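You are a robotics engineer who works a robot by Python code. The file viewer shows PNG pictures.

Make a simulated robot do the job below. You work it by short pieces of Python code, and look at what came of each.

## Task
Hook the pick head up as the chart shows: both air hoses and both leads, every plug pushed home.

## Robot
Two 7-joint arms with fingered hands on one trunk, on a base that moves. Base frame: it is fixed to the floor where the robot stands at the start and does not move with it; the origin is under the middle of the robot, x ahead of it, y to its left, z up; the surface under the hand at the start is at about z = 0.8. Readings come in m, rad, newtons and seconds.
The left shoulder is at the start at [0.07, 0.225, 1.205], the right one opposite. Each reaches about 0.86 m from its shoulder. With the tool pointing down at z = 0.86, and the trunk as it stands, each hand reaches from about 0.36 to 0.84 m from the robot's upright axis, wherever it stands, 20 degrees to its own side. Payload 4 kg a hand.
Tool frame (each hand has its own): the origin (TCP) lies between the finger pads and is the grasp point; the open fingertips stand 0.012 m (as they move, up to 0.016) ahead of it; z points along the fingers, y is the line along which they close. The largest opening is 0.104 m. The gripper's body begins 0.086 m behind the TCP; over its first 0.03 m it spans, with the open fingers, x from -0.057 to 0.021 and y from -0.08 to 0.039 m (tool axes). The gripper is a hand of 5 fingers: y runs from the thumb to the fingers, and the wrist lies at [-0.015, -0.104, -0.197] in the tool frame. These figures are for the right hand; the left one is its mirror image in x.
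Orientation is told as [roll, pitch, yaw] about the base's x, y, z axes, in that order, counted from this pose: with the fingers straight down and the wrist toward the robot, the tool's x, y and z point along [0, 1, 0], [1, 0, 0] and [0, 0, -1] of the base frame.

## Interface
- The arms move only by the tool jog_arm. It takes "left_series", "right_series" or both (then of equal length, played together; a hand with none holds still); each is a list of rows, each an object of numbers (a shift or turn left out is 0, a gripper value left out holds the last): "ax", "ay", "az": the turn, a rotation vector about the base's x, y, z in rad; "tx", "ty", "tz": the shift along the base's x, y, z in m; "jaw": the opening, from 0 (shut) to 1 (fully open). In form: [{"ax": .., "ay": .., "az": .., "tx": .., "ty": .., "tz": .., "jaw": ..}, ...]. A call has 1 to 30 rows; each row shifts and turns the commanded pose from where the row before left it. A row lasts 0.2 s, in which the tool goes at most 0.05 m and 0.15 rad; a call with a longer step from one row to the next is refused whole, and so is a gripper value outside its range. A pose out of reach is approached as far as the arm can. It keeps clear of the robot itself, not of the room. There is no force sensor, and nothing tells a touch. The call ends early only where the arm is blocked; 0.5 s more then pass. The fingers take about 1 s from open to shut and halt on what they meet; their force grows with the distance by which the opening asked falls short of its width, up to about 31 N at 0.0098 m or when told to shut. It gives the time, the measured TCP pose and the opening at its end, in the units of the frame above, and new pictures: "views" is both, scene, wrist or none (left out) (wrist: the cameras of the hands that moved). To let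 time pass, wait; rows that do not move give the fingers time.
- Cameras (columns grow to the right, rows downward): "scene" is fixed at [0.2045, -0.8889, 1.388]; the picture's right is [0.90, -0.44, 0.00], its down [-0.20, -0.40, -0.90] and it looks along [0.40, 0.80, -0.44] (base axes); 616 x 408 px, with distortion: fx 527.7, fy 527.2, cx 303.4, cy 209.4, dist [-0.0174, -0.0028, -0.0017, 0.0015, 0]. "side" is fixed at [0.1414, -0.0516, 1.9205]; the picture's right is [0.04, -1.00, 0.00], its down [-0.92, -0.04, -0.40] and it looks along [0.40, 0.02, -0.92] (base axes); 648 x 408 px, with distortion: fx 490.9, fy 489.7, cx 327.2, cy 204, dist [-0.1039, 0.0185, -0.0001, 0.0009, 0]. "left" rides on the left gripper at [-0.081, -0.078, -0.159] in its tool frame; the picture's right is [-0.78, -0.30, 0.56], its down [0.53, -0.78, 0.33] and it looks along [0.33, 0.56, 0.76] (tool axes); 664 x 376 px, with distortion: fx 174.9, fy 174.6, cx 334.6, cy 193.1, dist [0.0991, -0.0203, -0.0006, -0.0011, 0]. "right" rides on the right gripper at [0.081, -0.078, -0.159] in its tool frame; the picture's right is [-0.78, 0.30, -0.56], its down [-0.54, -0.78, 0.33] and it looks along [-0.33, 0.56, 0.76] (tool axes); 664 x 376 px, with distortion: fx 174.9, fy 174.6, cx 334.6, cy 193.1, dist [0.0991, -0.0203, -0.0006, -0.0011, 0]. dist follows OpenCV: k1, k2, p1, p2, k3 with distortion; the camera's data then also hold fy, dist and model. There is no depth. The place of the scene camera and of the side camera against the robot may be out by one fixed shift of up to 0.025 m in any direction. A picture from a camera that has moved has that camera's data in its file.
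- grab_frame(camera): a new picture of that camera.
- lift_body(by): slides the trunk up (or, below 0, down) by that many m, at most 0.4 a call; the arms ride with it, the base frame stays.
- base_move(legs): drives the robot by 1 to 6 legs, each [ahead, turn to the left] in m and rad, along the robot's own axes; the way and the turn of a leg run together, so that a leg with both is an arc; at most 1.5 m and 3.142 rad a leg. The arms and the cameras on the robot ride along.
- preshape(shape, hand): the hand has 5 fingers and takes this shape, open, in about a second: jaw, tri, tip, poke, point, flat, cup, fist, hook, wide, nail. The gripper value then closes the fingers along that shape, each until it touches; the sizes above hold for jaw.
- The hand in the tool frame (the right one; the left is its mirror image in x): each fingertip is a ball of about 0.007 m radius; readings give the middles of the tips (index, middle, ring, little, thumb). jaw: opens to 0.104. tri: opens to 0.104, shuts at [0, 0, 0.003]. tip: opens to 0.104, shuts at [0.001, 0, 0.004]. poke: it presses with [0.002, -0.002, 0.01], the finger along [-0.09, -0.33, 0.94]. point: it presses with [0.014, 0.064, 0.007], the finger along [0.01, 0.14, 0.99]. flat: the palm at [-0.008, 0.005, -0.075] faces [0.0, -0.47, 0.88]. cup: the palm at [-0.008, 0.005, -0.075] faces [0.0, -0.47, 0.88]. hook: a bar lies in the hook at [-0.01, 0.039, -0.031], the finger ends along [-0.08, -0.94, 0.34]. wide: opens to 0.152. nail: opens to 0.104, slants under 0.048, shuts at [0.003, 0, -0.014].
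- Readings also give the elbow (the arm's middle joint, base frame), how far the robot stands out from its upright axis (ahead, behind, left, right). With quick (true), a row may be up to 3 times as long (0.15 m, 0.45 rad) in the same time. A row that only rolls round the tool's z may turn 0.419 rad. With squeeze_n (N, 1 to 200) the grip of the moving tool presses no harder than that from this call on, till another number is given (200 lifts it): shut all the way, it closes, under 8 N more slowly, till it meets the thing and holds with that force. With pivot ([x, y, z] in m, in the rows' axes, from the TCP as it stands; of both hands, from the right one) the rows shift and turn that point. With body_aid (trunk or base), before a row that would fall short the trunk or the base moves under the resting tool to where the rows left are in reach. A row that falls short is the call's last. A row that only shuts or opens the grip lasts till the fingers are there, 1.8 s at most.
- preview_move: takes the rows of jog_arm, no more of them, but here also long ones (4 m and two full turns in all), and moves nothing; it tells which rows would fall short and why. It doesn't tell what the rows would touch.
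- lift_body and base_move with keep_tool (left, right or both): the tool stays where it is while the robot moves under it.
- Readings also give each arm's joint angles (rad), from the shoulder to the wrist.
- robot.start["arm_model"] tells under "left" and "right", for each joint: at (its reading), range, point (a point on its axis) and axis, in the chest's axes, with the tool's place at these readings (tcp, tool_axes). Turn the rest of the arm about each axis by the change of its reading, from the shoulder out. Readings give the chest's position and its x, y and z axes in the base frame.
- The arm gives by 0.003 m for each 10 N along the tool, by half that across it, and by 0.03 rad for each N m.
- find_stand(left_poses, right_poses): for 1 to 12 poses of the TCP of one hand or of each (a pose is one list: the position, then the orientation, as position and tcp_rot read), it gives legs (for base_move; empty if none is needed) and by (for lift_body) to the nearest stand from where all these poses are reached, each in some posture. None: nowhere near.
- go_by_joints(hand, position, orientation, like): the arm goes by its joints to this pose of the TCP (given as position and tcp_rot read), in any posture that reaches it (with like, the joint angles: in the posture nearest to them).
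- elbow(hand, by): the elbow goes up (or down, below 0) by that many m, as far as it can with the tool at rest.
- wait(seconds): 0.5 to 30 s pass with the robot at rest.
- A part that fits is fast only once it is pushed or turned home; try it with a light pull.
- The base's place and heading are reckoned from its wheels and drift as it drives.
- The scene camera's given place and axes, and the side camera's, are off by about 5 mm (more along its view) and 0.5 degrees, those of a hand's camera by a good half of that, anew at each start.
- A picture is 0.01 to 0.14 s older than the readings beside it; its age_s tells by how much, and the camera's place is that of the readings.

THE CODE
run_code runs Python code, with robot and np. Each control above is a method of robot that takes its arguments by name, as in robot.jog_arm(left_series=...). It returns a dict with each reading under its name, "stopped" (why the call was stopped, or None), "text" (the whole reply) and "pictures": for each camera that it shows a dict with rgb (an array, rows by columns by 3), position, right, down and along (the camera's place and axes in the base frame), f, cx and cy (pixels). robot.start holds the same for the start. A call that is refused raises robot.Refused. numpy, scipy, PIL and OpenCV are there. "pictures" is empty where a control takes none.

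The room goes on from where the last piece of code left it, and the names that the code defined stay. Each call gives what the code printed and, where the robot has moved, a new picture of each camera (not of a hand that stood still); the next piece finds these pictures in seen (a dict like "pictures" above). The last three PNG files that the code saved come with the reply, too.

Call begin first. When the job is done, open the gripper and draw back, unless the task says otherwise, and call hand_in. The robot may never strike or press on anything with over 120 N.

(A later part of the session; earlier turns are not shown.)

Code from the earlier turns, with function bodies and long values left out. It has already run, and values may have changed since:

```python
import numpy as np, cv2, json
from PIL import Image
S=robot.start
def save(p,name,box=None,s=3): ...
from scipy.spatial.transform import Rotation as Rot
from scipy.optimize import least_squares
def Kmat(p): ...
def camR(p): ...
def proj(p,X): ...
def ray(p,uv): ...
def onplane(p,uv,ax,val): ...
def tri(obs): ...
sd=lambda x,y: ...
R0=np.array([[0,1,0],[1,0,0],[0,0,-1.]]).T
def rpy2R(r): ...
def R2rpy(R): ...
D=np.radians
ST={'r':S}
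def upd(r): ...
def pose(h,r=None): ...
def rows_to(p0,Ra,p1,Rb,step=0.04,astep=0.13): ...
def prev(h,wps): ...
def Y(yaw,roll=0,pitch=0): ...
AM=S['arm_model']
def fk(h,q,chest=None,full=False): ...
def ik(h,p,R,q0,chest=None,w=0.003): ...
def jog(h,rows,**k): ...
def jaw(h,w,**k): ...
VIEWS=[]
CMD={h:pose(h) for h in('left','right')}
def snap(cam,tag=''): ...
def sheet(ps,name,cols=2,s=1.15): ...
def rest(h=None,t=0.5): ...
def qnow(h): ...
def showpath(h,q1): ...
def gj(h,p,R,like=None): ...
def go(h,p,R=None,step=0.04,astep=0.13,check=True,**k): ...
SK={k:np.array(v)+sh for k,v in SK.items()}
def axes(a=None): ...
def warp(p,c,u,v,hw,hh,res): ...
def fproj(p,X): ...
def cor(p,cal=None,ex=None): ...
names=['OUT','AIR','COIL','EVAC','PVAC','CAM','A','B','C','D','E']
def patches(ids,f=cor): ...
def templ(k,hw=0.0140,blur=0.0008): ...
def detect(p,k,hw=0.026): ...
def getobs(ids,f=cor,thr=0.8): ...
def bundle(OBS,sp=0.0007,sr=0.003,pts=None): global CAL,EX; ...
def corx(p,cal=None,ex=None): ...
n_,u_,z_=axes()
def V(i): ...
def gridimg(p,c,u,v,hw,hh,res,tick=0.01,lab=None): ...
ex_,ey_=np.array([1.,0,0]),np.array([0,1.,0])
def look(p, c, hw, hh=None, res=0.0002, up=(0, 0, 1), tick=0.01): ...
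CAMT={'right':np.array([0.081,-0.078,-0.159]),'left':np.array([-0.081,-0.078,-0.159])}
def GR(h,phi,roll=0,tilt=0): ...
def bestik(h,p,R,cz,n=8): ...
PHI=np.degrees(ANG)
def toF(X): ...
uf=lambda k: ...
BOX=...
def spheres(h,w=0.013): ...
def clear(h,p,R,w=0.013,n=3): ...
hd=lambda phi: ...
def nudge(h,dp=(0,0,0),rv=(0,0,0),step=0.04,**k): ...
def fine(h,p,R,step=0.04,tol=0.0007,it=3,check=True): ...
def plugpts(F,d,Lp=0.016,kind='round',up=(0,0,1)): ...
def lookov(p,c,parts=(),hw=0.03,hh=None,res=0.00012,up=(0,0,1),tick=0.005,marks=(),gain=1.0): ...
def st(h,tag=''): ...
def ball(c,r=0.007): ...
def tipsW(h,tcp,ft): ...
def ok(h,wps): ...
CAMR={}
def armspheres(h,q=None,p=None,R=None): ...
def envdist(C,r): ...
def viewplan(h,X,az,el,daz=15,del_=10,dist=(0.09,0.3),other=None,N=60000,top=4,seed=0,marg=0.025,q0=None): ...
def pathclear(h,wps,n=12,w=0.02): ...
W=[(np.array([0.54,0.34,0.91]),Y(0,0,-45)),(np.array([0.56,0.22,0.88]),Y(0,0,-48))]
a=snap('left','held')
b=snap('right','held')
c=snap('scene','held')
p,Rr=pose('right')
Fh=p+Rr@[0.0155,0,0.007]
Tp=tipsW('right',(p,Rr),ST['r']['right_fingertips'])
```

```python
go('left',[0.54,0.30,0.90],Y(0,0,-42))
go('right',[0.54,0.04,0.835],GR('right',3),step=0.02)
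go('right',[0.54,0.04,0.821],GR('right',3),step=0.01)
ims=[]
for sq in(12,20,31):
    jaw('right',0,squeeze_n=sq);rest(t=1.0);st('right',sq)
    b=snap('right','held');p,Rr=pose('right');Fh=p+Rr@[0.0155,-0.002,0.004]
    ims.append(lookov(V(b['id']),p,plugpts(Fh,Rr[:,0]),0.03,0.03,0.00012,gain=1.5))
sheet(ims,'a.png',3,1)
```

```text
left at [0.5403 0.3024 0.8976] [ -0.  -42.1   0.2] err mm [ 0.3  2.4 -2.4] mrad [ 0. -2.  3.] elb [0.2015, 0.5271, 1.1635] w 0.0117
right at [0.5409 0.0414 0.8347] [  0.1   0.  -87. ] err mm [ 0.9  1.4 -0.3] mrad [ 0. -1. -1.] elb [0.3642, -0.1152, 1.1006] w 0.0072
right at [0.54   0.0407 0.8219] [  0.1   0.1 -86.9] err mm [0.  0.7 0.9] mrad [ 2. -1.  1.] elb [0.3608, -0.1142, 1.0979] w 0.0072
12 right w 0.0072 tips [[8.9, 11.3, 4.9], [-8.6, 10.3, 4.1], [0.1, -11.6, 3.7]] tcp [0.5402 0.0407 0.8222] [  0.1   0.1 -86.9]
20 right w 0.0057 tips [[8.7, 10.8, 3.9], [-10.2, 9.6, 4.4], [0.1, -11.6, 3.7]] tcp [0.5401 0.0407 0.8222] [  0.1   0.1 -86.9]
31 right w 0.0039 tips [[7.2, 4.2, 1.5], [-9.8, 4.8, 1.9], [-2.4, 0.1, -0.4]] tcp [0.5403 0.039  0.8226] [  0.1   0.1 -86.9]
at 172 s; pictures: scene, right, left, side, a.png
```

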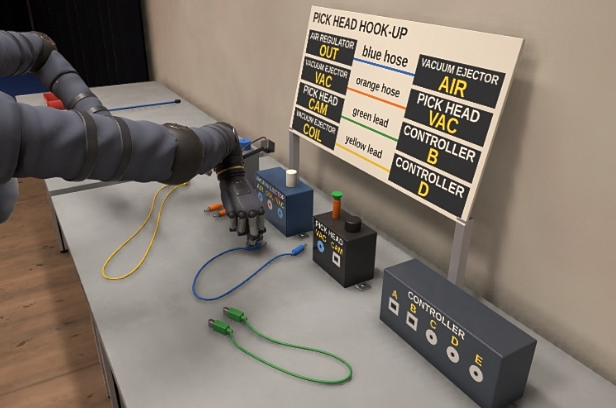

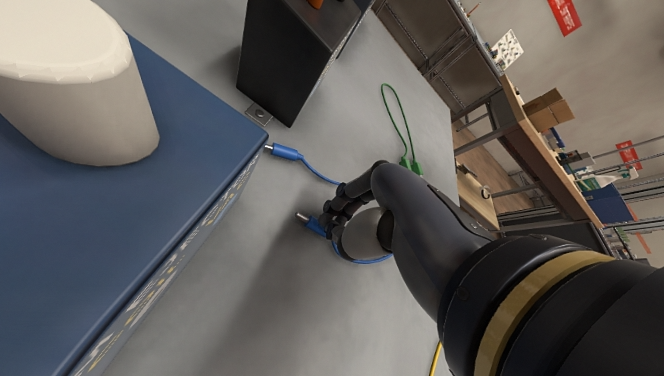

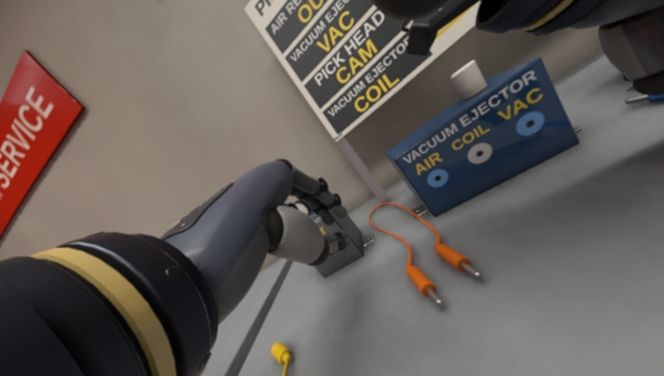

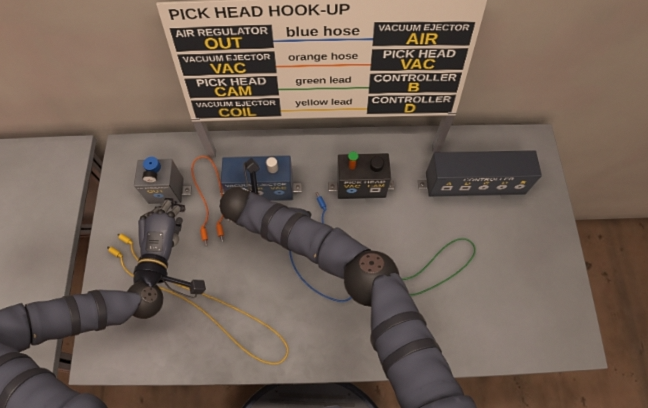

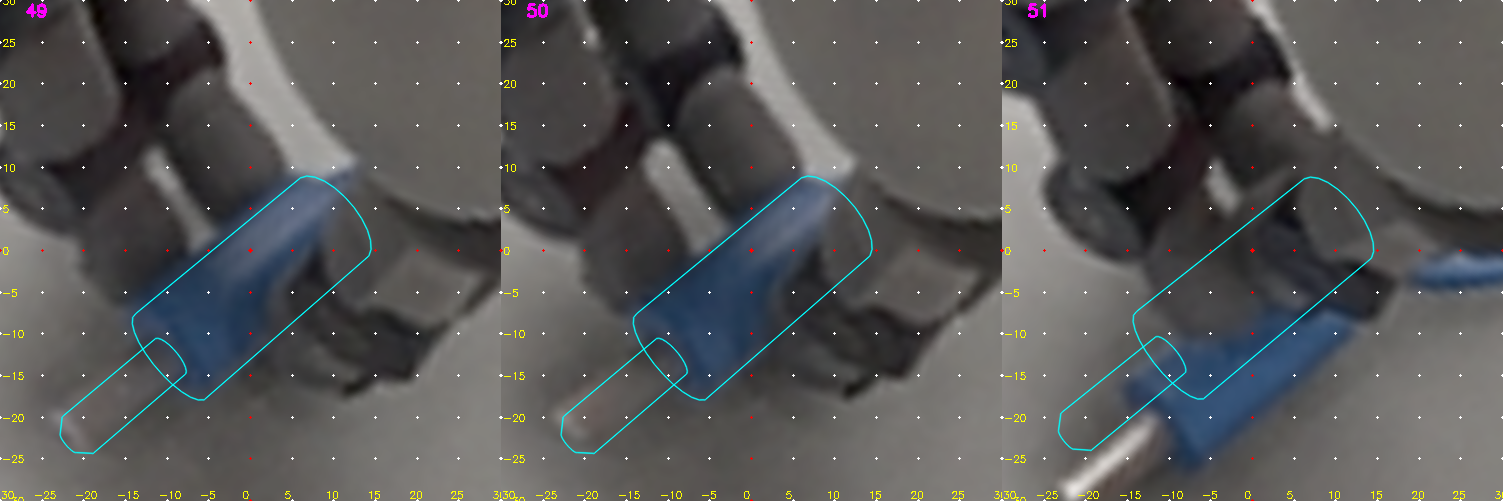

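```python
nudge('right',[0,0,0.03],step=0.015);jaw('right',0.02,squeeze_n=200)
go('right',[0.53,-0.05,0.90],GR('right',40));rest();a=snap('right','loc')
go('right',[0.54,-0.14,0.90],Y(-5,0,-20));rest();b=snap('right','loc');print(qnow('right'))
sheet([gridimg(V(x['id']),[0.545,0.04,0.8091],-ey_,ex_,0.05,0.04,0.00014) for x in(a,b)],'a.png',2,1)
```

```text
right at [ 0.5289 -0.0496  0.8988] [  0.2   0.  -49.8] err mm [-1.1  0.4 -1.2] mrad [ 2. -2.  3.] elb [0.3944, -0.2794, 1.159] w 0.0205
right at [ 0.5408 -0.1416  0.8998] [ -0.1 -19.5  -4.6] err mm [ 0.8 -1.6 -0.2] mrad [-1.  8.  7.] elb [0.3428, -0.4135, 1.2021] w 0.0205
[ 1.607  0.653 -2.155  2.108  0.253 -1.332  2.005]
at 178 s; pictures: scene, right, side, a.png
```

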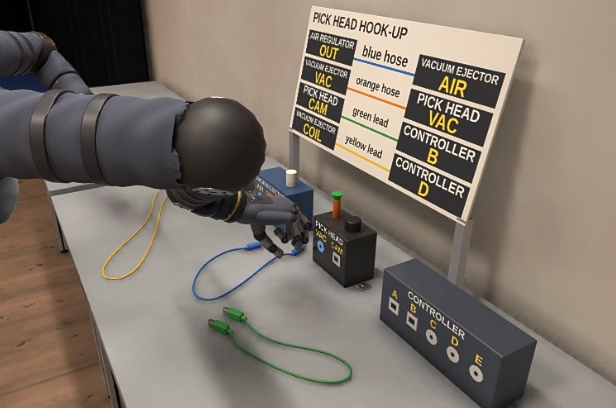

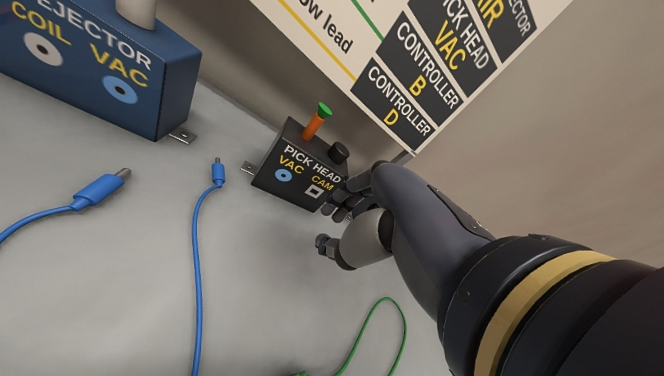

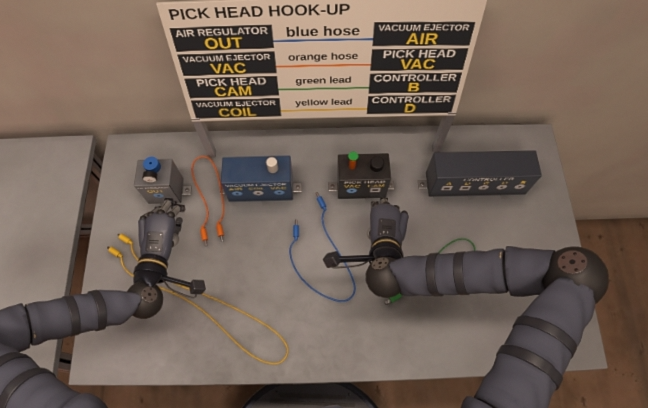

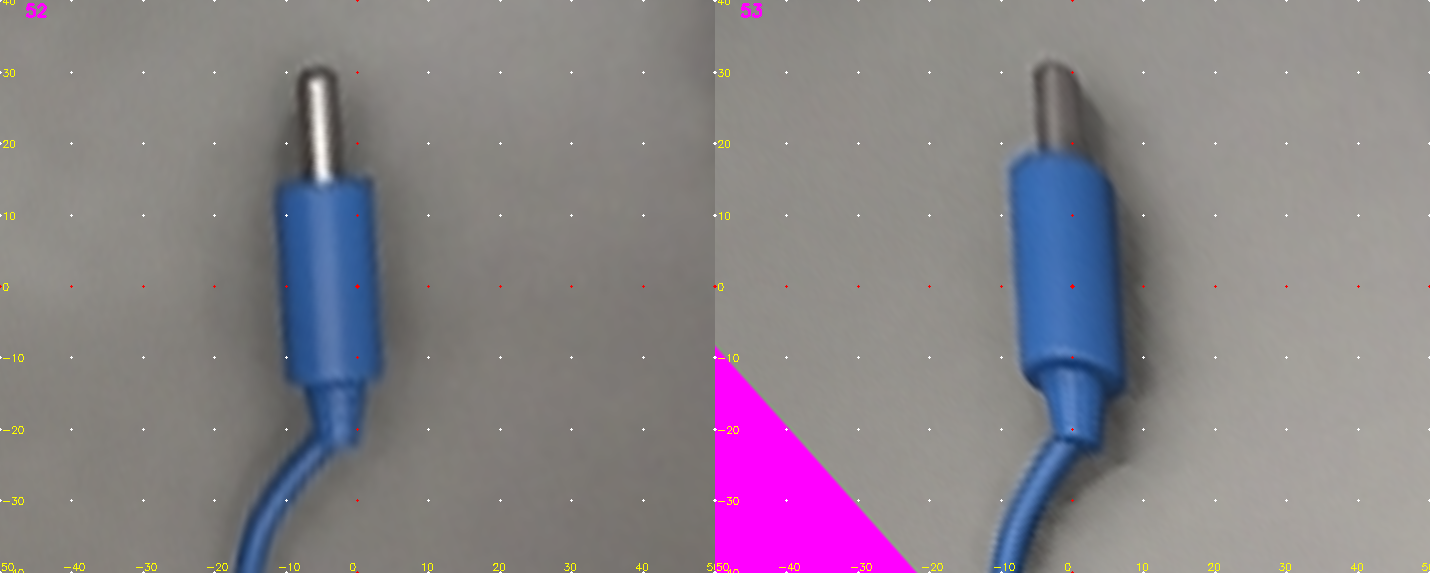

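```python
def loc(p,skip=(),thr=0.92,verbose=True):
    i=p['id'];q=corx(VIEWS[i]);O=[]
    for k in names:
        if k in skip:continue
        uv,sc,d=detect(q,k,hw=0.022)
        if uv is not None and sc>thr:O.append((k,uv,d))
    if O and p['cam'] in('left','right'):
        def f(ex):
            q=corx(VIEWS[i],None,ex)
            return np.r_[(fproj(q,np.array([SK[k] for k,_,_ in O]))-np.array([uv for _,uv,_ in O])).ravel()/0.15,ex[:3]/0.0007,ex[3:]/0.003]
        r=least_squares(f,np.zeros(6),x_scale=0.001,loss='soft_l1',f_scale=2);EX[i]=r.x
    if verbose: print('loc',i,[(k,(np.array(d)*1000).round(1).tolist()) for k,_,d in O],(EX.get(i,np.zeros(6))*1000).round(1))
    return V(i)
rest(t=1);c=snap('right','loc');s_=snap('side','loc')
sheet([gridimg(loc(x),[0.545,0.04,0.8091],-ey_,ex_,0.03,0.04,0.00016) for x in(a,b,c,s_)],'a.png',4,1)
```

```text
loc 52 [('EVAC', [-1.2, -1.0]), ('PVAC', [-0.2, -1.4]), ('CAM', [0.0, -1.3])] [ 0.5 -1.  -0.  -1.5 -0.5 -0.2]
loc 53 [('COIL', [1.9, 0.2]), ('EVAC', [1.7, 0.3]), ('PVAC', [1.4, 0.7]), ('CAM', [1.4, 0.7])] [-0.3  1.2 -0.4  2.5  1.   1.1]
loc 54 [('COIL', [2.0, 0.2]), ('EVAC', [1.8, 0.4]), ('PVAC', [1.5, 0.7]), ('CAM', [1.4, 0.7])] [-0.3  1.3 -0.4  2.5  1.1  1.2]
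loc 55 [('COIL', [0.0, -0.0]), ('EVAC', [-0.0, 0.1]), ('PVAC', [-0.0, -0.3]), ('CAM', [0.0, 0.2]), ('B', [-0.0, -0.6]), ('C', [0.0, 0.4]), ('D', [0.2, -0.2]), ('E', [-0.0, -0.0])] [0. 0. 0. 0. 0. 0.]
at 179 s; pictures: scene, side, a.png
```

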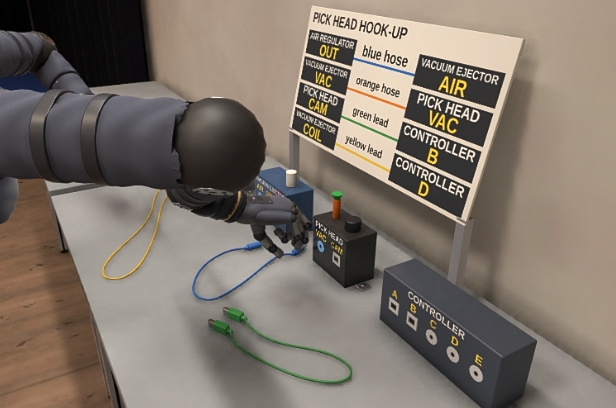

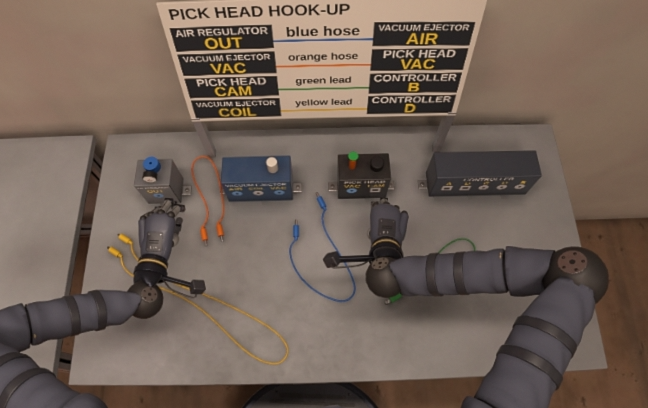

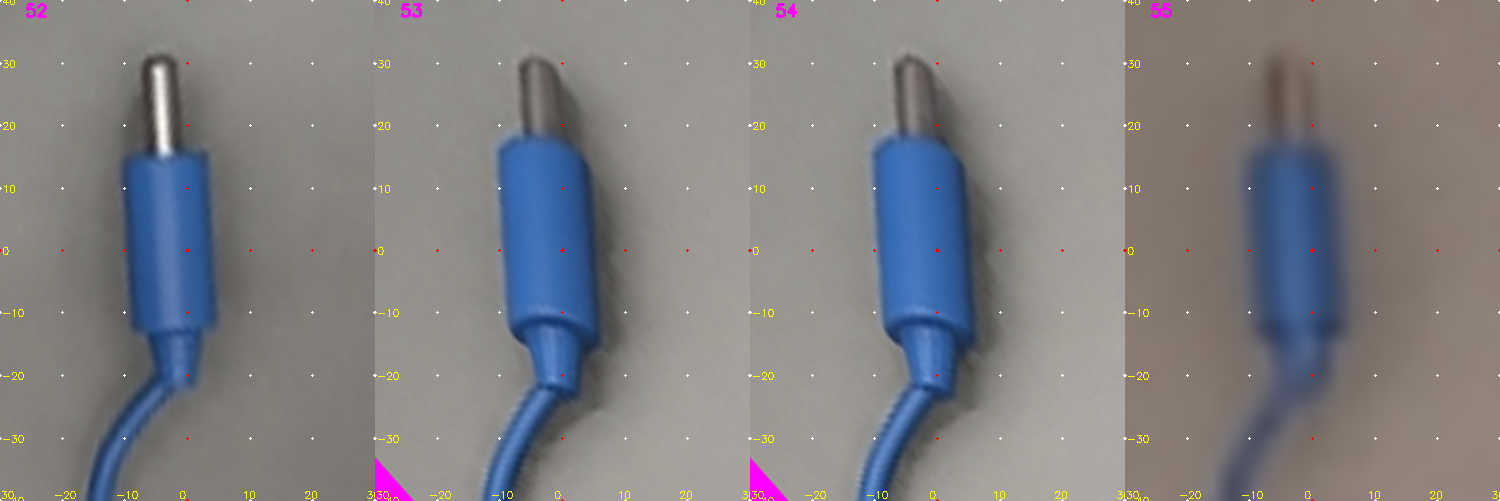

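```python
def route(h,W,step=0.04,env=0.012,oth=0.02):
    de,do=pathclear(h,W);t=ok(h,W)
    print('route',h,de,do,t)
    if de<env or do<oth or t!='ok': raise RuntimeError('route refused')
    for p,R in W: go(h,p,R,step=step)
route('right',[([0.54,-0.30,0.93],Y(10,0,-20))])
F=np.array([0.5605,0.0432,0.8093]);phi=3;R=GR('left',phi);tg=F-0.0165*hd(phi)
route('left',[([0.52,0.28,0.95],Y(20,0,-15)),([0.53,0.15,0.92],R),([tg[0],tg[1],0.86],R)])
jaw('left',0.026);print(qnow('left'))
print(ok('left',[([tg[0],tg[1],0.808],R)]))
```

```text
route right 0.076 0.227 ok
right at [ 0.5413 -0.3003  0.9317] [  0.3 -19.9  10.1] err mm [ 1.3 -0.3  1.7] mrad [4. 2. 4.] elb [0.1722, -0.539, 1.2128] w 0.0205
route left 0.046 0.163 ok
left at [0.5193 0.2798 0.9502] [  0.3 -15.   20.1] err mm [-0.7 -0.2  0.2] mrad [5. 3. 3.] elb [0.2423, 0.5075, 1.2085] w 0.0118
left at [0.5294 0.1482 0.9214] [ 0.2 -0.1 93.2] err mm [-0.6 -1.8  1.4] mrad [1. 3. 3.] elb [0.3908, 0.3097, 1.2113] w 0.0118
left at [0.5441 0.0439 0.8582] [ 0.2 -0.1 93.1] err mm [ 0.1  1.6 -1.8] mrad [1. 3. 2.] elb [0.3949, 0.1954, 1.159] w 0.0118
[ 1.449 -0.038 -1.913  1.089  1.389 -1.824  2.775]
ok
at 188 s; pictures: scene, right, left, side
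```

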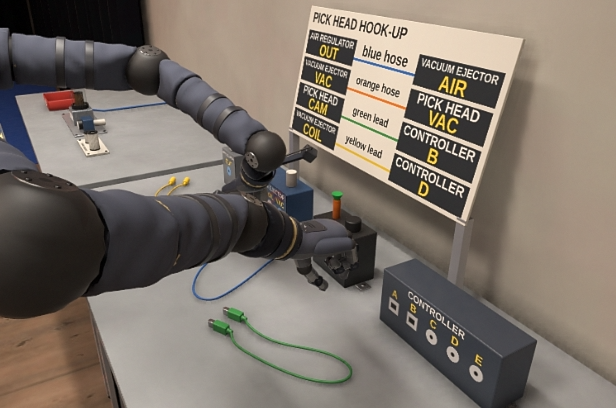

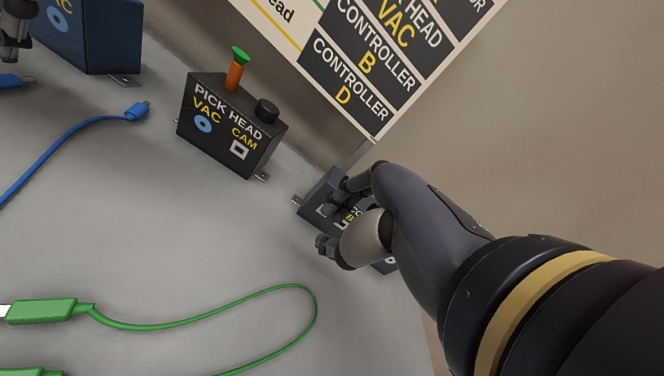

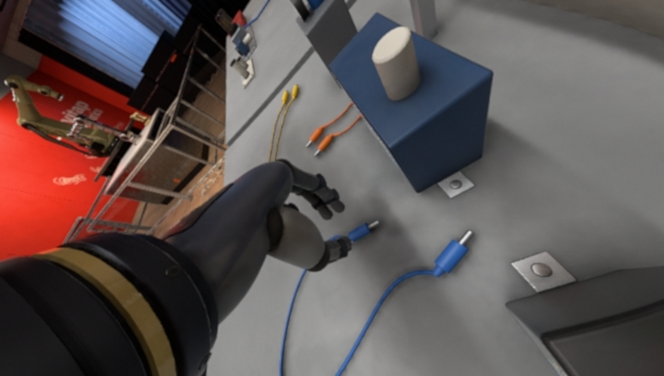

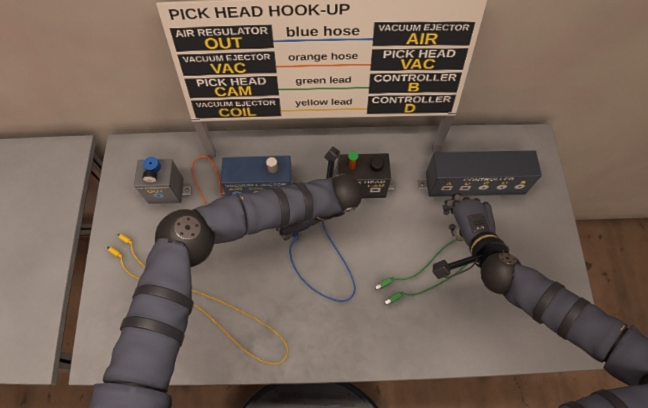

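```python
def fine(h,p,R,step=0.04,tol=0.0011,it=2,check=True,gain=0.6):
    p=np.array(p,float);go(h,p,R,step,quiet=True,check=check)
    for i in range(it):
        p1,R1=pose(h);e=p-p1;er=Rot.from_matrix(R@R1.T).as_rotvec()
        if np.linalg.norm(e)<tol and np.linalg.norm(er)<0.008:break
        nudge(h,e*gain,er*gain);CMD[h]=(p,R)
    p1,R1=pose(h);print(h,'fine',p1,'err',((p1-p)*1000).round(1),(Rot.from_matrix(R1@R.T).as_rotvec()*1000).round(),'elb',ST['r'][h+'_elbow'])
def toolview(a,zt,hw=0.04,hh=0.025,res=0.0001,gain=1.5):
    """own camera picture rectified on the tool plane z=zt; right = forward along plug, up = left of plug"""
    h=a['cam'];q=cor(a);p,R=a['tcp'];sg=1 if h=='right' else -1
    q['rgb']=(255*(q['rgb']/255.)**(1/gain)).astype(np.uint8)
    return gridimg(q,p+zt*R[:,2],sg*R[:,0],-sg*R[:,1],hw,hh,res,0.005)
fine('left',[tg[0],tg[1],0.83],R,step=0.02)
fine('left',[tg[0],tg[1],0.815],R,step=0.006)
rest();a=snap('left','pick');st('left')
Image.fromarray(toolview(a,a['tcp'][0][2]-0.8093)).save('a.png')
```

```text
left fine [0.5448 0.0424 0.8306] err [0.8 0.1 0.6] [-2. -3.  2.] elb [0.3851, 0.1938, 1.1172]
left fine [0.5434 0.0421 0.8156] err [-0.6 -0.2  0.6] [-2. -0.  2.] elb [0.382, 0.1917, 1.1012]
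 left w 0.025 tips [[-8.3, 20.9, 3.9], [9.4, 19.6, 3.9], [-0.3, -20.7, 3.4]] tcp [0.5433 0.0422 0.8156] [-0.1  0.1 93.1]
at 192 s; pictures: scene, left, side, a.png
```

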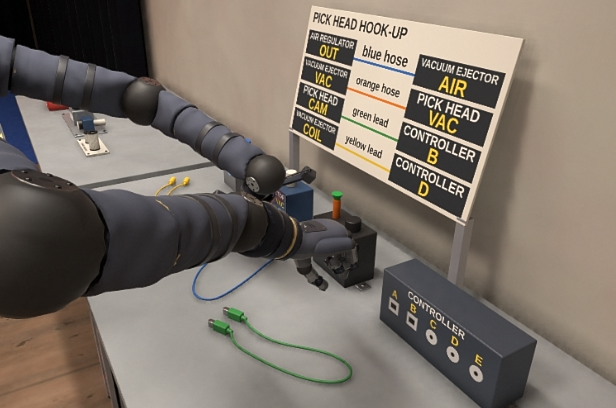

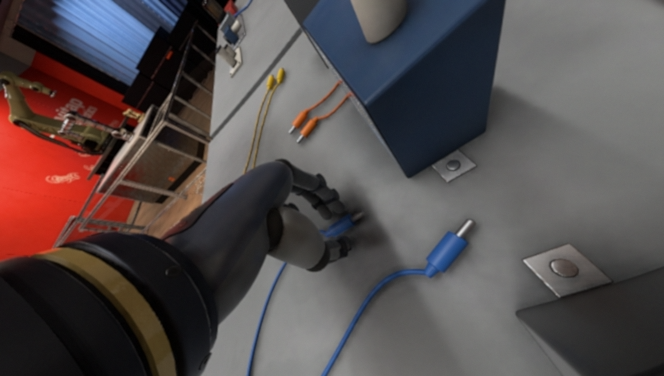

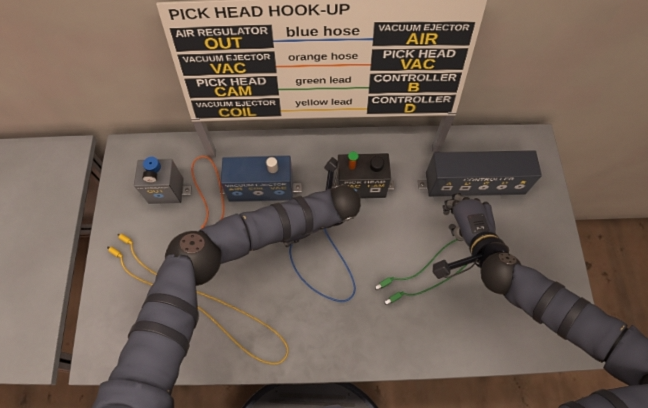

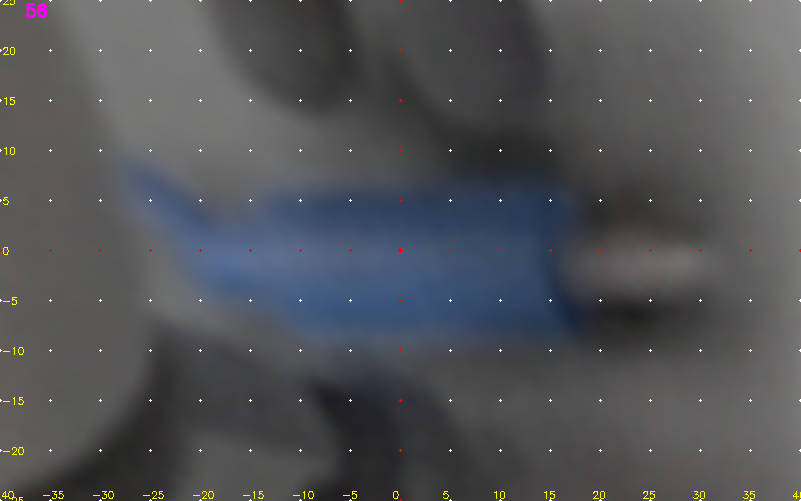

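```python
def grip(h,sq=13,press=0.003):
    for i in range(8):
        nudge(h,[0,0,-0.0015])
        if pose(h)[0][2]-CMD[h][0][2]>0.002 and CMD[h][0][2]<0.811:break
    st(h,'contact cmd %.4f'%CMD[h][0][2])
    jaw(h,0,squeeze_n=4);st(h,'4N')
    nudge(h,[0,0,-0.0015]);st(h,'press')
    jaw(h,0,squeeze_n=sq);st(h,'sq')
    nudge(h,[0,0,0.008],step=0.004);nudge(h,[0,0,0.012],step=0.006);st(h,'lifted')
grip('left')
rest();a=snap('left','held')
Image.fromarray(toolview(a,0.003)).save('a.png')
```

```text
contact cmd 0.8105 left w 0.0251 tips [[-8.3, 20.9, 3.9], [9.4, 19.6, 3.9], [-0.3, -20.7, 3.4]] tcp [0.5446 0.0438 0.8128] [-0.1  0.  93.1]
4N left w 0.011 tips [[-9.3, 12.2, 4.8], [9.2, 12.9, 4.3], [0.3, -14.6, 2.6]] tcp [0.5444 0.0442 0.8134] [-0.1 -0.1 93.1]
press left w 0.0087 tips [[-8.8, 9.9, 5.3], [9.3, 12.0, 3.6], [1.4, -13.8, 3.0]] tcp [0.5443 0.043  0.8128] [-0.2  0.  93.1]
sq left w 0.0076 tips [[-8.9, 9.7, 5.4], [8.6, 11.5, 3.5], [0.1, -13.0, 2.2]] tcp [0.5441 0.0434 0.8128] [-0.3 -0.1 93.2]
lifted left w 0.0078 tips [[-8.9, 9.7, 5.4], [8.6, 11.5, 3.5], [0.1, -13.0, 2.2]] tcp [0.5433 0.042  0.829 ] [-0.2  0.1 93.2]
at 197 s; pictures: scene, left, side, a.png
```

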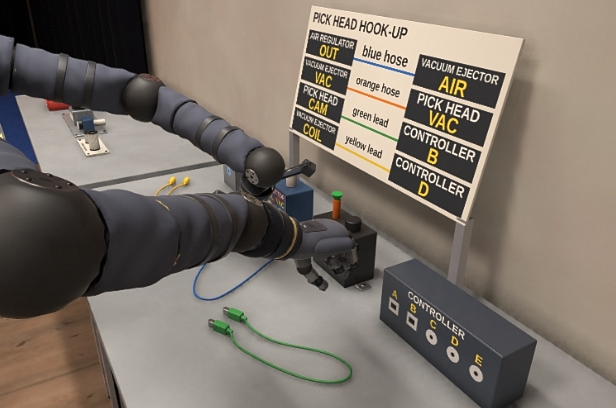

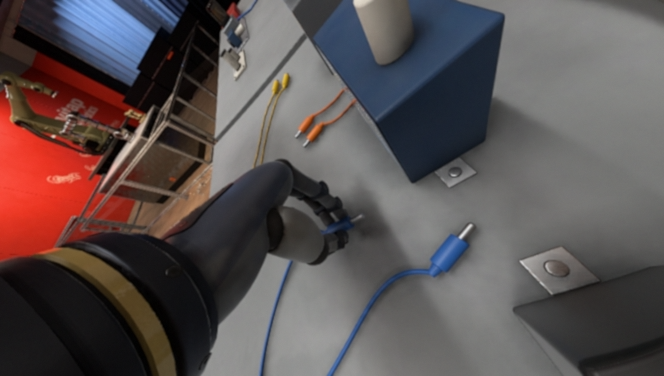

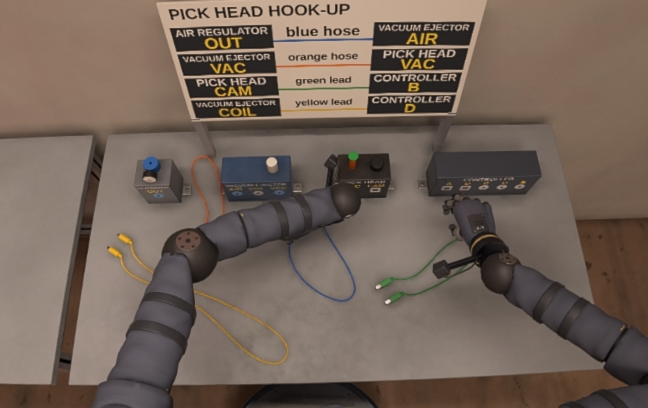

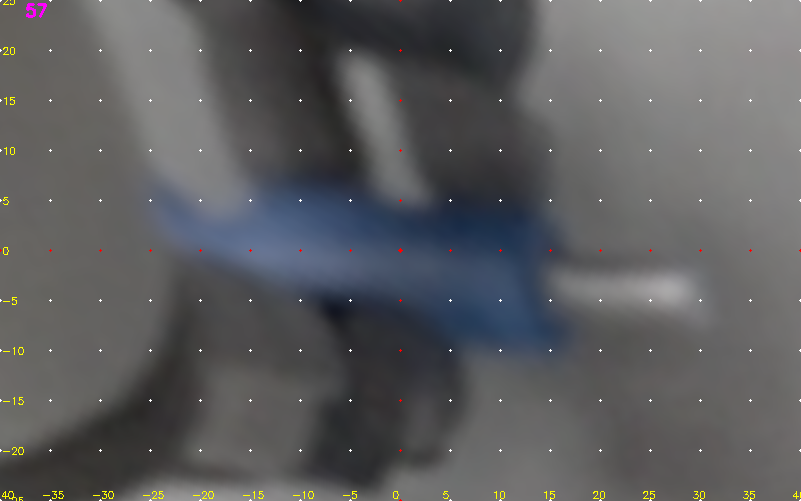

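```python
R=GR('left',PHI)
route('left',[([0.53,0.08,0.90],R),([0.52,0.25,0.92],R)],step=0.02);st('left')
a=snap('side')
route('left',[([0.53,0.37,0.90],R)],step=0.015);st('left')
sheet([a],'a.png',1,1)
```

```text
route left 0.015 0.165 ok
left at [0.5294 0.0808 0.9022] [ 0.1 -0.1 94. ] err mm [-0.6  0.8  2.2] mrad [1. 1. 1.] elb [0.3968, 0.2547, 1.1799] w 0.0078
left at [0.5191 0.2514 0.9196] [ 0.2 -0.1 94. ] err mm [-0.9  1.4 -0.4] mrad [1. 3. 1.] elb [0.3573, 0.3879, 1.2373] w 0.0078
 left w 0.0078 tips [[-8.9, 9.7, 5.4], [8.6, 11.5, 3.5], [0.1, -13.0, 2.2]] tcp [0.5191 0.2514 0.9196] [ 0.2 -0.1 94. ]
route left 0.057 0.342 ok
left at [0.5305 0.3726 0.9007] [ 0.2 -0.1 94. ] err mm [0.5 2.6 0.7] mrad [1. 3. 1.] elb [0.3062, 0.4524, 1.2271] w 0.0078
 left w 0.0078 tips [[-8.9, 9.7, 5.4], [8.6, 11.5, 3.5], [0.1, -13.0, 2.2]] tcp [0.5305 0.3726 0.9007] [ 0.2 -0.1 94. ]
at 203 s; pictures: scene, left, side, a.png
```

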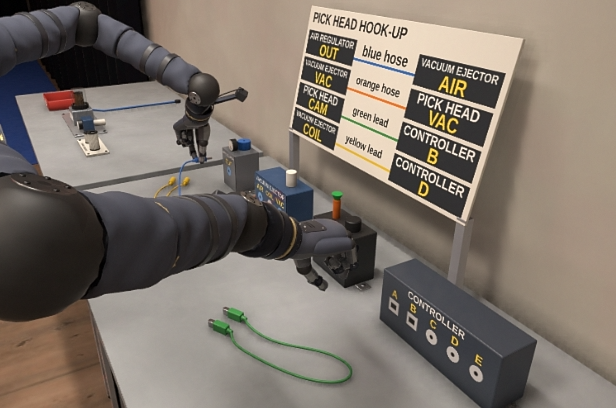

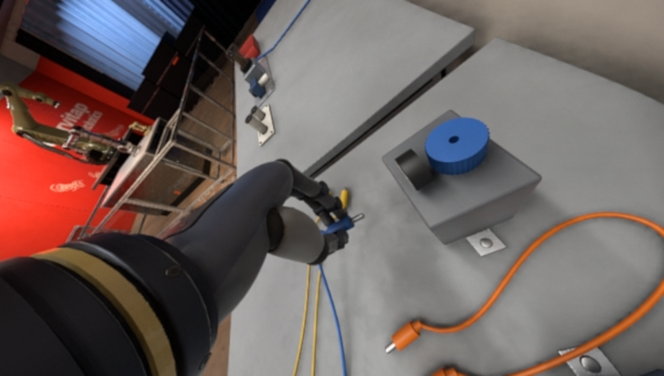

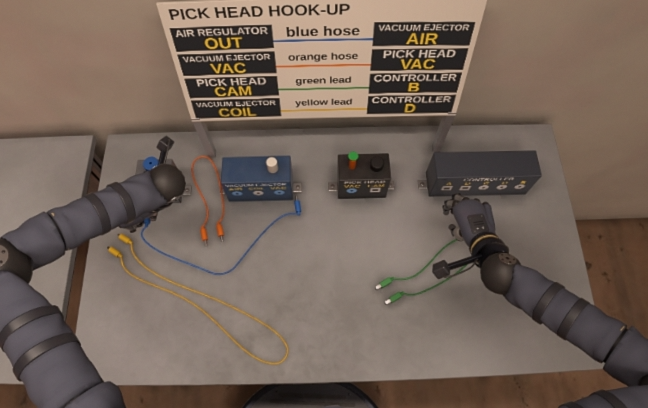

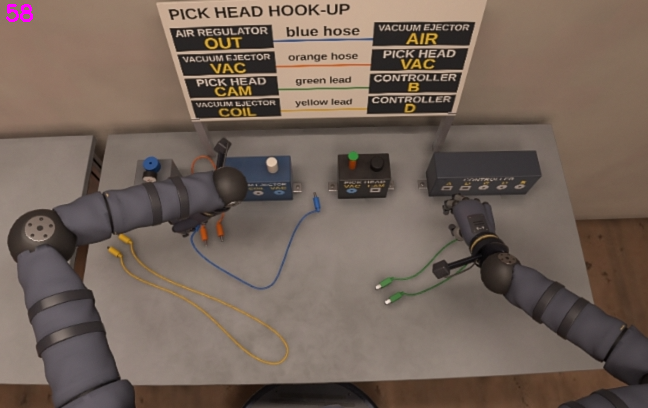

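```python
R=GR('left',PHI+4)
pre=SK['OUT']-0.047*n_+0.003*z_
fine('left',pre,R,step=0.02);st('left')
vp=viewplan('right',SK['OUT']-0.01*n_,-112,22,12,12,dist=(0.12,0.35),top=6)
```

```text
left fine [0.5592 0.3704 0.8552] err [-0.5 -0.6  1.2] [ 0. -2.  1.] elb [0.3367, 0.4245, 1.2016]
 left w 0.007 tips [[-8.9, 9.7, 5.4], [8.5, 11.0, 3.7], [0.1, -13.0, 2.2]] tcp [0.5592 0.3704 0.8552] [-0.1  0.  98. ]
[0.6695 0.2218 0.9589] [-22. -57.  60.] dist 0.258 az,el [-119.   24.] uv 109 187 q [ 1.29 -0.07 -1.95  1.05 -0.91 -0.7   2.29]
[0.6728 0.2101 0.9585] [-22. -59.  62.] dist 0.27 az,el [-116.   22.] uv 105 182 q [ 1.32 -0.05 -2.02  1.04 -1.   -0.72  2.45]
[0.6712 0.2062 0.9592] [ 33. -53.   8.] dist 0.284 az,el [-117.   33.] uv 102 299 q [ 1.19 -0.01 -1.77  1.1  -0.8  -0.72  2.53]
[0.6818 0.1858 0.9597] [-28. -45.  59.] dist 0.278 az,el [-115.   27.] uv 92 115 q [ 1.29  0.03 -1.78  1.18 -0.54 -0.58  1.69]
[0.6862 0.2141 0.9584] [-30. -52.  70.] dist 0.266 az,el [-113.   24.] uv 111 147 q [ 1.33 -0.06 -1.97  0.99 -0.99 -0.56  2.31]
[0.6552 0.2252 0.9855] [  5. -64.  42.] dist 0.288 az,el [-119.   29.] uv 119 272 q [ 1.33 -0.04 -1.99  1.09 -1.04 -0.75  2.67]
at 206 s; pictures: scene, left, side
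```

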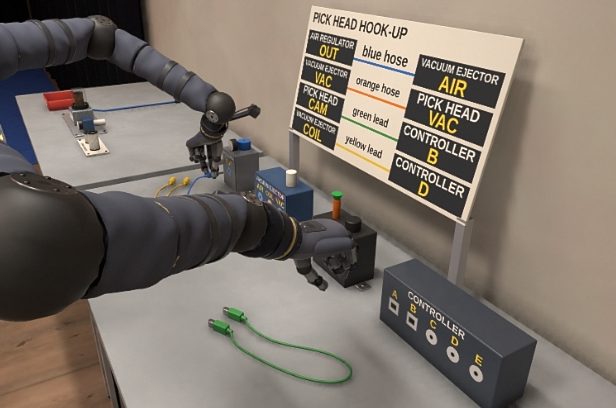

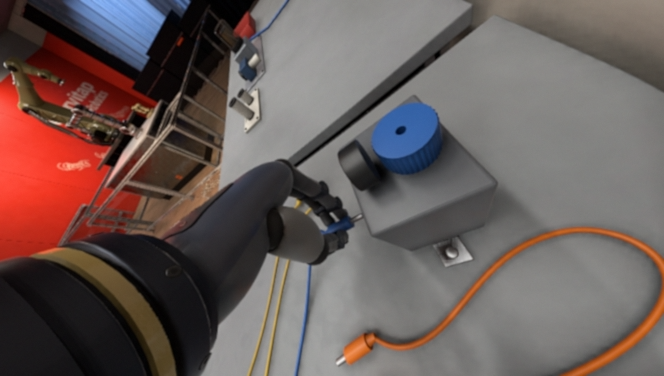

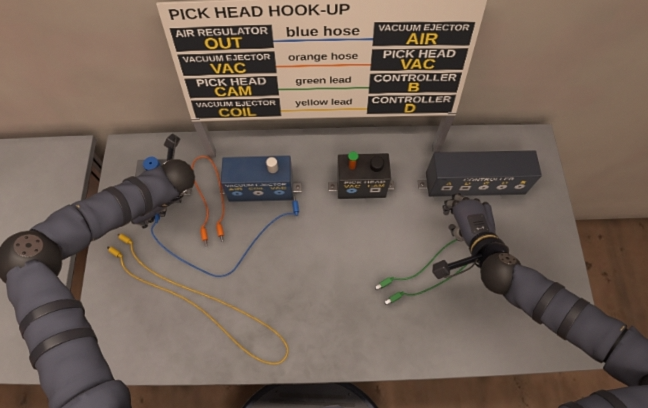

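```python
jaw('right',0.008)
W=[([0.55,-0.05,0.93],Y(35,0,-30)),([0.575,0.20,0.885],Y(52,0,-35))]
print(pathclear('right',W),ok('right',W))
route('right',W)
rest();a=snap('right','ins');b=snap('left','ins');print(qnow('right'))
A_=loc(a);print(A_['position'])
p,Rr=pose('left');Fh=p+Rr@[-0.016,-0.003,0.003];dh=Rr@[-1,-0.08,0]
sheet([lookov(A_,SK['OUT']-0.02*n_,plugpts(Fh,dh),0.04,0.03,0.0001,gain=1.3,marks=[SK['OUT']]),toolview(b,0.003,0.035,0.03)],'a.png',2,1)
```

```text
(np.float64(0.019), np.float64(0.061)) ok
route right 0.019 0.061 ok
right at [ 0.552  -0.0505  0.9316] [  0.1 -29.7  35.1] err mm [ 2.  -0.5  1.6] mrad [-2.  6.  2.] elb [0.3067, -0.4458, 1.1504] w 0.0078
right at [0.5738 0.2003 0.8836] [ -0.1 -34.7  52.1] err mm [-1.2  0.3 -1.4] mrad [-5.  3.  1.] elb [0.3795, -0.2445, 1.0839] w 0.0078
[ 1.215  0.12  -1.778  1.372 -0.209 -0.408  1.6  ]
loc 59 [('OUT', [1.5, 0.0]), ('COIL', [1.2, 0.4]), ('EVAC', [0.9, 0.5])] [-0.5  1.1 -0.   1.   0.3 -0.6]
[0.418  0.1276 0.9721]
at 212 s; pictures: scene, right, side, a.png
```

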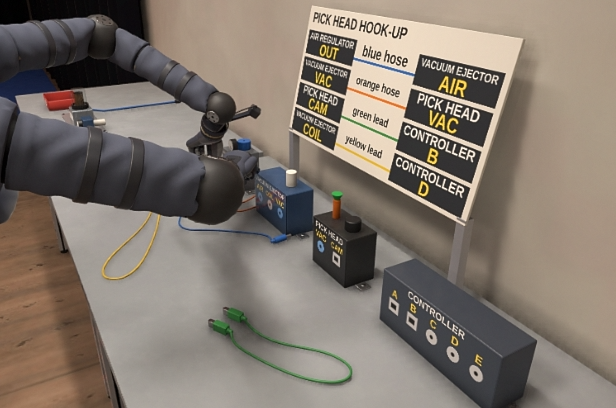

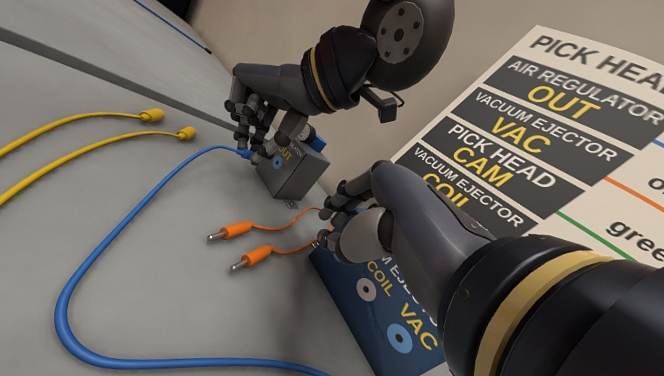

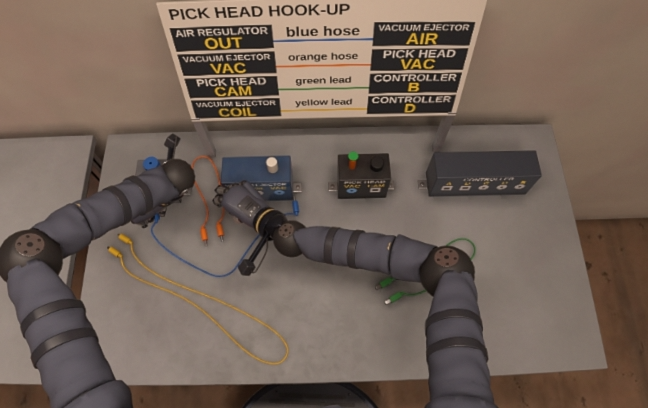

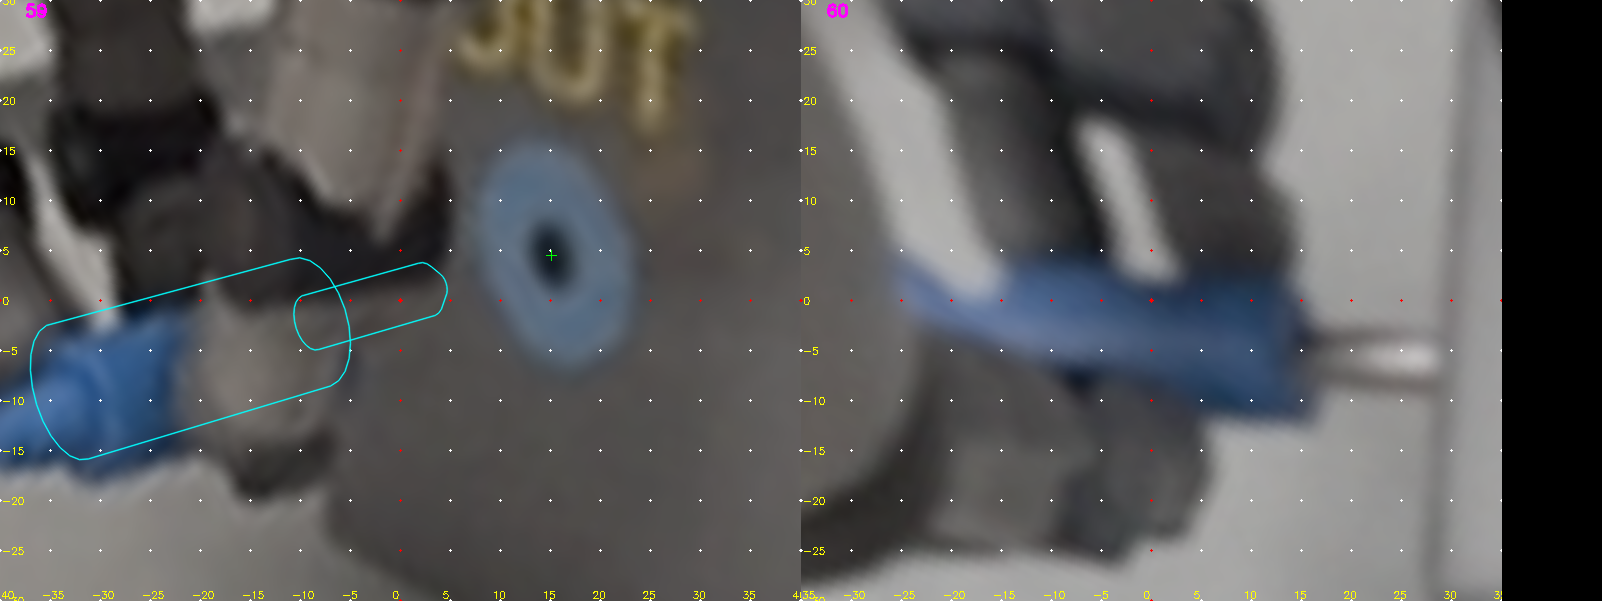

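```python
def viewplan(h,X,az,el,daz=15,del_=10,dist=(0.09,0.3),other=None,N=300000,top=4,seed=0,marg=0.02,q0=None,maxrot=110,avoid=None):
    rng=np.random.default_rng(seed);X=np.array(X,float);sg=1 if h=='right' else -1
    a=D(az+rng.uniform(-daz,daz,N));e=D(el+rng.uniform(-del_,del_,N));ds=rng.uniform(*dist,N)
    C=X+ds[:,None]*np.c_[np.cos(a)*np.cos(e),np.sin(a)*np.cos(e),np.sin(e)]
    RR=Rot.random(N,random_state=seed);ang=np.degrees(RR.magnitude());R=RR.as_matrix()@Y(sg*15,0,-20)
    P=C-R@CAMT[h]
    xc=np.einsum('ij,nkj,nk->ni',CAMR[h],R,X-C);x=xc[:,0]/xc[:,2];y=xc[:,1]/xc[:,2];r2=x*x+y*y;g=1+0.0991*r2-0.0203*r2**2
    u=174.9*x*g+334.6;v=174.6*y*g+193.1
    m=(ang<maxrot)&(xc[:,2]>0)&(r2<2.2)&(v>55)&(v<320)&(((u>70)&(u<285)) if h=='right' else((u>385)&(u<595)))
    idx=np.where(m)[0];nm,A=spheres(h,0.012)
    Cs=P[idx,None]+np.einsum('nij,kj->nki',R[idx],A[:,:3])
    d=envdist(Cs,A[:,3]).min(1);k=(d>marg)&((Cs[...,2]-A[:,3]).min(1)>0.835);idx=idx[k];Cs=Cs[k]
    O=armspheres('left' if h=='right' else 'right') if other is None else other
    if avoid is not None:O=np.r_[O,avoid]
    d2=(np.linalg.norm(Cs[:,:,None]-O[None,None,:,:3],axis=-1)-A[None,:,3,None]-O[None,None,:,3]).min((1,2))
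    idx=idx[(d2>marg+0.012)]
    score=xc[idx,2]*np.sqrt(1+r2[idx])**0.5+0.0006*ang[idx]
    out=[];rg=np.array(AM[h]['range'])
    for i in idx[np.argsort(score)][:150]:
        q,er=ik(h,P[i],R[i],qnow(h) if q0 is None else q0,w=0.005)
        mg=np.minimum(q-rg[:,0],rg[:,1]-q).min()
        if er>0.004 or mg<0.12 or q[1]<-0.1 or q[3]<0.5:continue
        Aa=armspheres(h,q)
        if envdist(Aa[-14:,:3],Aa[-14:,3]).min()<0.04:continue
        if (np.linalg.norm(Aa[:,None,:3]-O[None,:,:3],axis=-1)-Aa[:,None,3]-O[None,:,3]).min()<marg+0.012:continue
        out.append((P[i],R[i],q));print(len(out)-1,P[i],np.degrees(R2rpy(R[i])).round(),'dist',ds[i].round(3),'az,el',np.degrees([a[i],e[i]]).round(),'uv',round(u[i]),round(v[i]),'q',q.round(2))
        if len(out)>=top:break
    return out
vp=viewplan('right',SK['OUT']-0.01*n_,-100,18,6,10,dist=(0.12,0.35),top=8)
```

```text
0 [0.6894 0.219  1.002 ] [-36. -54.  87.] dist 0.301 az,el [-105.   27.] uv 97 182 q [ 0.99 -0.07 -1.05  0.89 -0.37  0.26  0.82]
1 [0.6893 0.157  0.9954] [-64. -50. 101.] dist 0.316 az,el [-104.   15.] uv 76 68 q [ 1.42  0.07 -2.12  1.1  -1.29 -0.8   2.36]
2 [0.6755 0.211  0.9836] [-54. -56. 105.] dist 0.294 az,el [-105.   16.] uv 123 164 q [ 0.89 -0.09 -0.96  0.82 -0.23  0.49  0.43]
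3 [0.6962 0.1758 1.0268] [-53. -40.  93.] dist 0.331 az,el [-104.   27.] uv 87 82 q [ 1.14  0.12 -1.33  1.16 -0.77 -0.07  1.22]
4 [0.6907 0.1633 0.9857] [-59. -44.  97.] dist 0.319 az,el [-104.   17.] uv 125 72 q [ 1.43  0.08 -2.07  1.11 -1.28 -0.64  2.31]
5 [0.7005 0.2131 0.9496] [-57. -34. 104.] dist 0.288 az,el [-101.   14.] uv 209 87 q [ 1.02 -0.1  -1.15  0.75 -0.43  0.31  0.51]
6 [0.6759 0.2003 0.9776] [-68. -41. 110.] dist 0.297 az,el [-104.   13.] uv 166 103 q [ 1.47 -0.08 -2.31  0.95 -1.37 -0.82  2.51]
7 [0.6849 0.1699 1.03  ] [-78. -39. 117.] dist 0.329 az,el [-99.  17.] uv 94 59 q [ 1.55  0.01 -2.29  1.05 -1.41 -0.89  2.43]
at 212 s; pictures: none, as the robot has not moved
```

```python
route('left',[([0.49,0.37,0.865],GR('left',-15))],step=0.02)
rest();st('left');a=snap('right','inhand');b=snap('left','inhand')
A_=loc(a)
p,Rr=pose('left');Fh=p+Rr@[-0.016,-0.005,0.003];dh=Rr@[-1,-0.06,0];Tp=tipsW('left',(p,Rr),ST['r']['left_fingertips'])
sheet([lookov(A_,Fh,plugpts(Fh,dh)+[ball(Tp[2])],0.04,0.03,0.0001,gain=1.3),toolview(b,0.003,0.035,0.03)],'a.png',2,1)
```

```text
route left 0.022 0.059 ok
left at [0.4885 0.3683 0.8659] [ 0.3  0.3 75.1] err mm [-1.5 -1.7  0.9] mrad [-4.  6.  1.] elb [0.2758, 0.482, 1.2133] w 0.0071
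 left w 0.0071 tips [[-8.9, 9.7, 5.4], [8.5, 11.0, 3.7], [0.1, -13.0, 2.2]] tcp [0.4882 0.3685 0.8659] [ 0.3  0.3 75.1]
loc 61 [('OUT', [2.2, -0.4]), ('COIL', [2.1, 0.2]), ('EVAC', [1.9, 0.4])] [-0.4  1.9  0.1  2.2  0.2 -0.2]
at 214 s; pictures: scene, left, side, a.png
```

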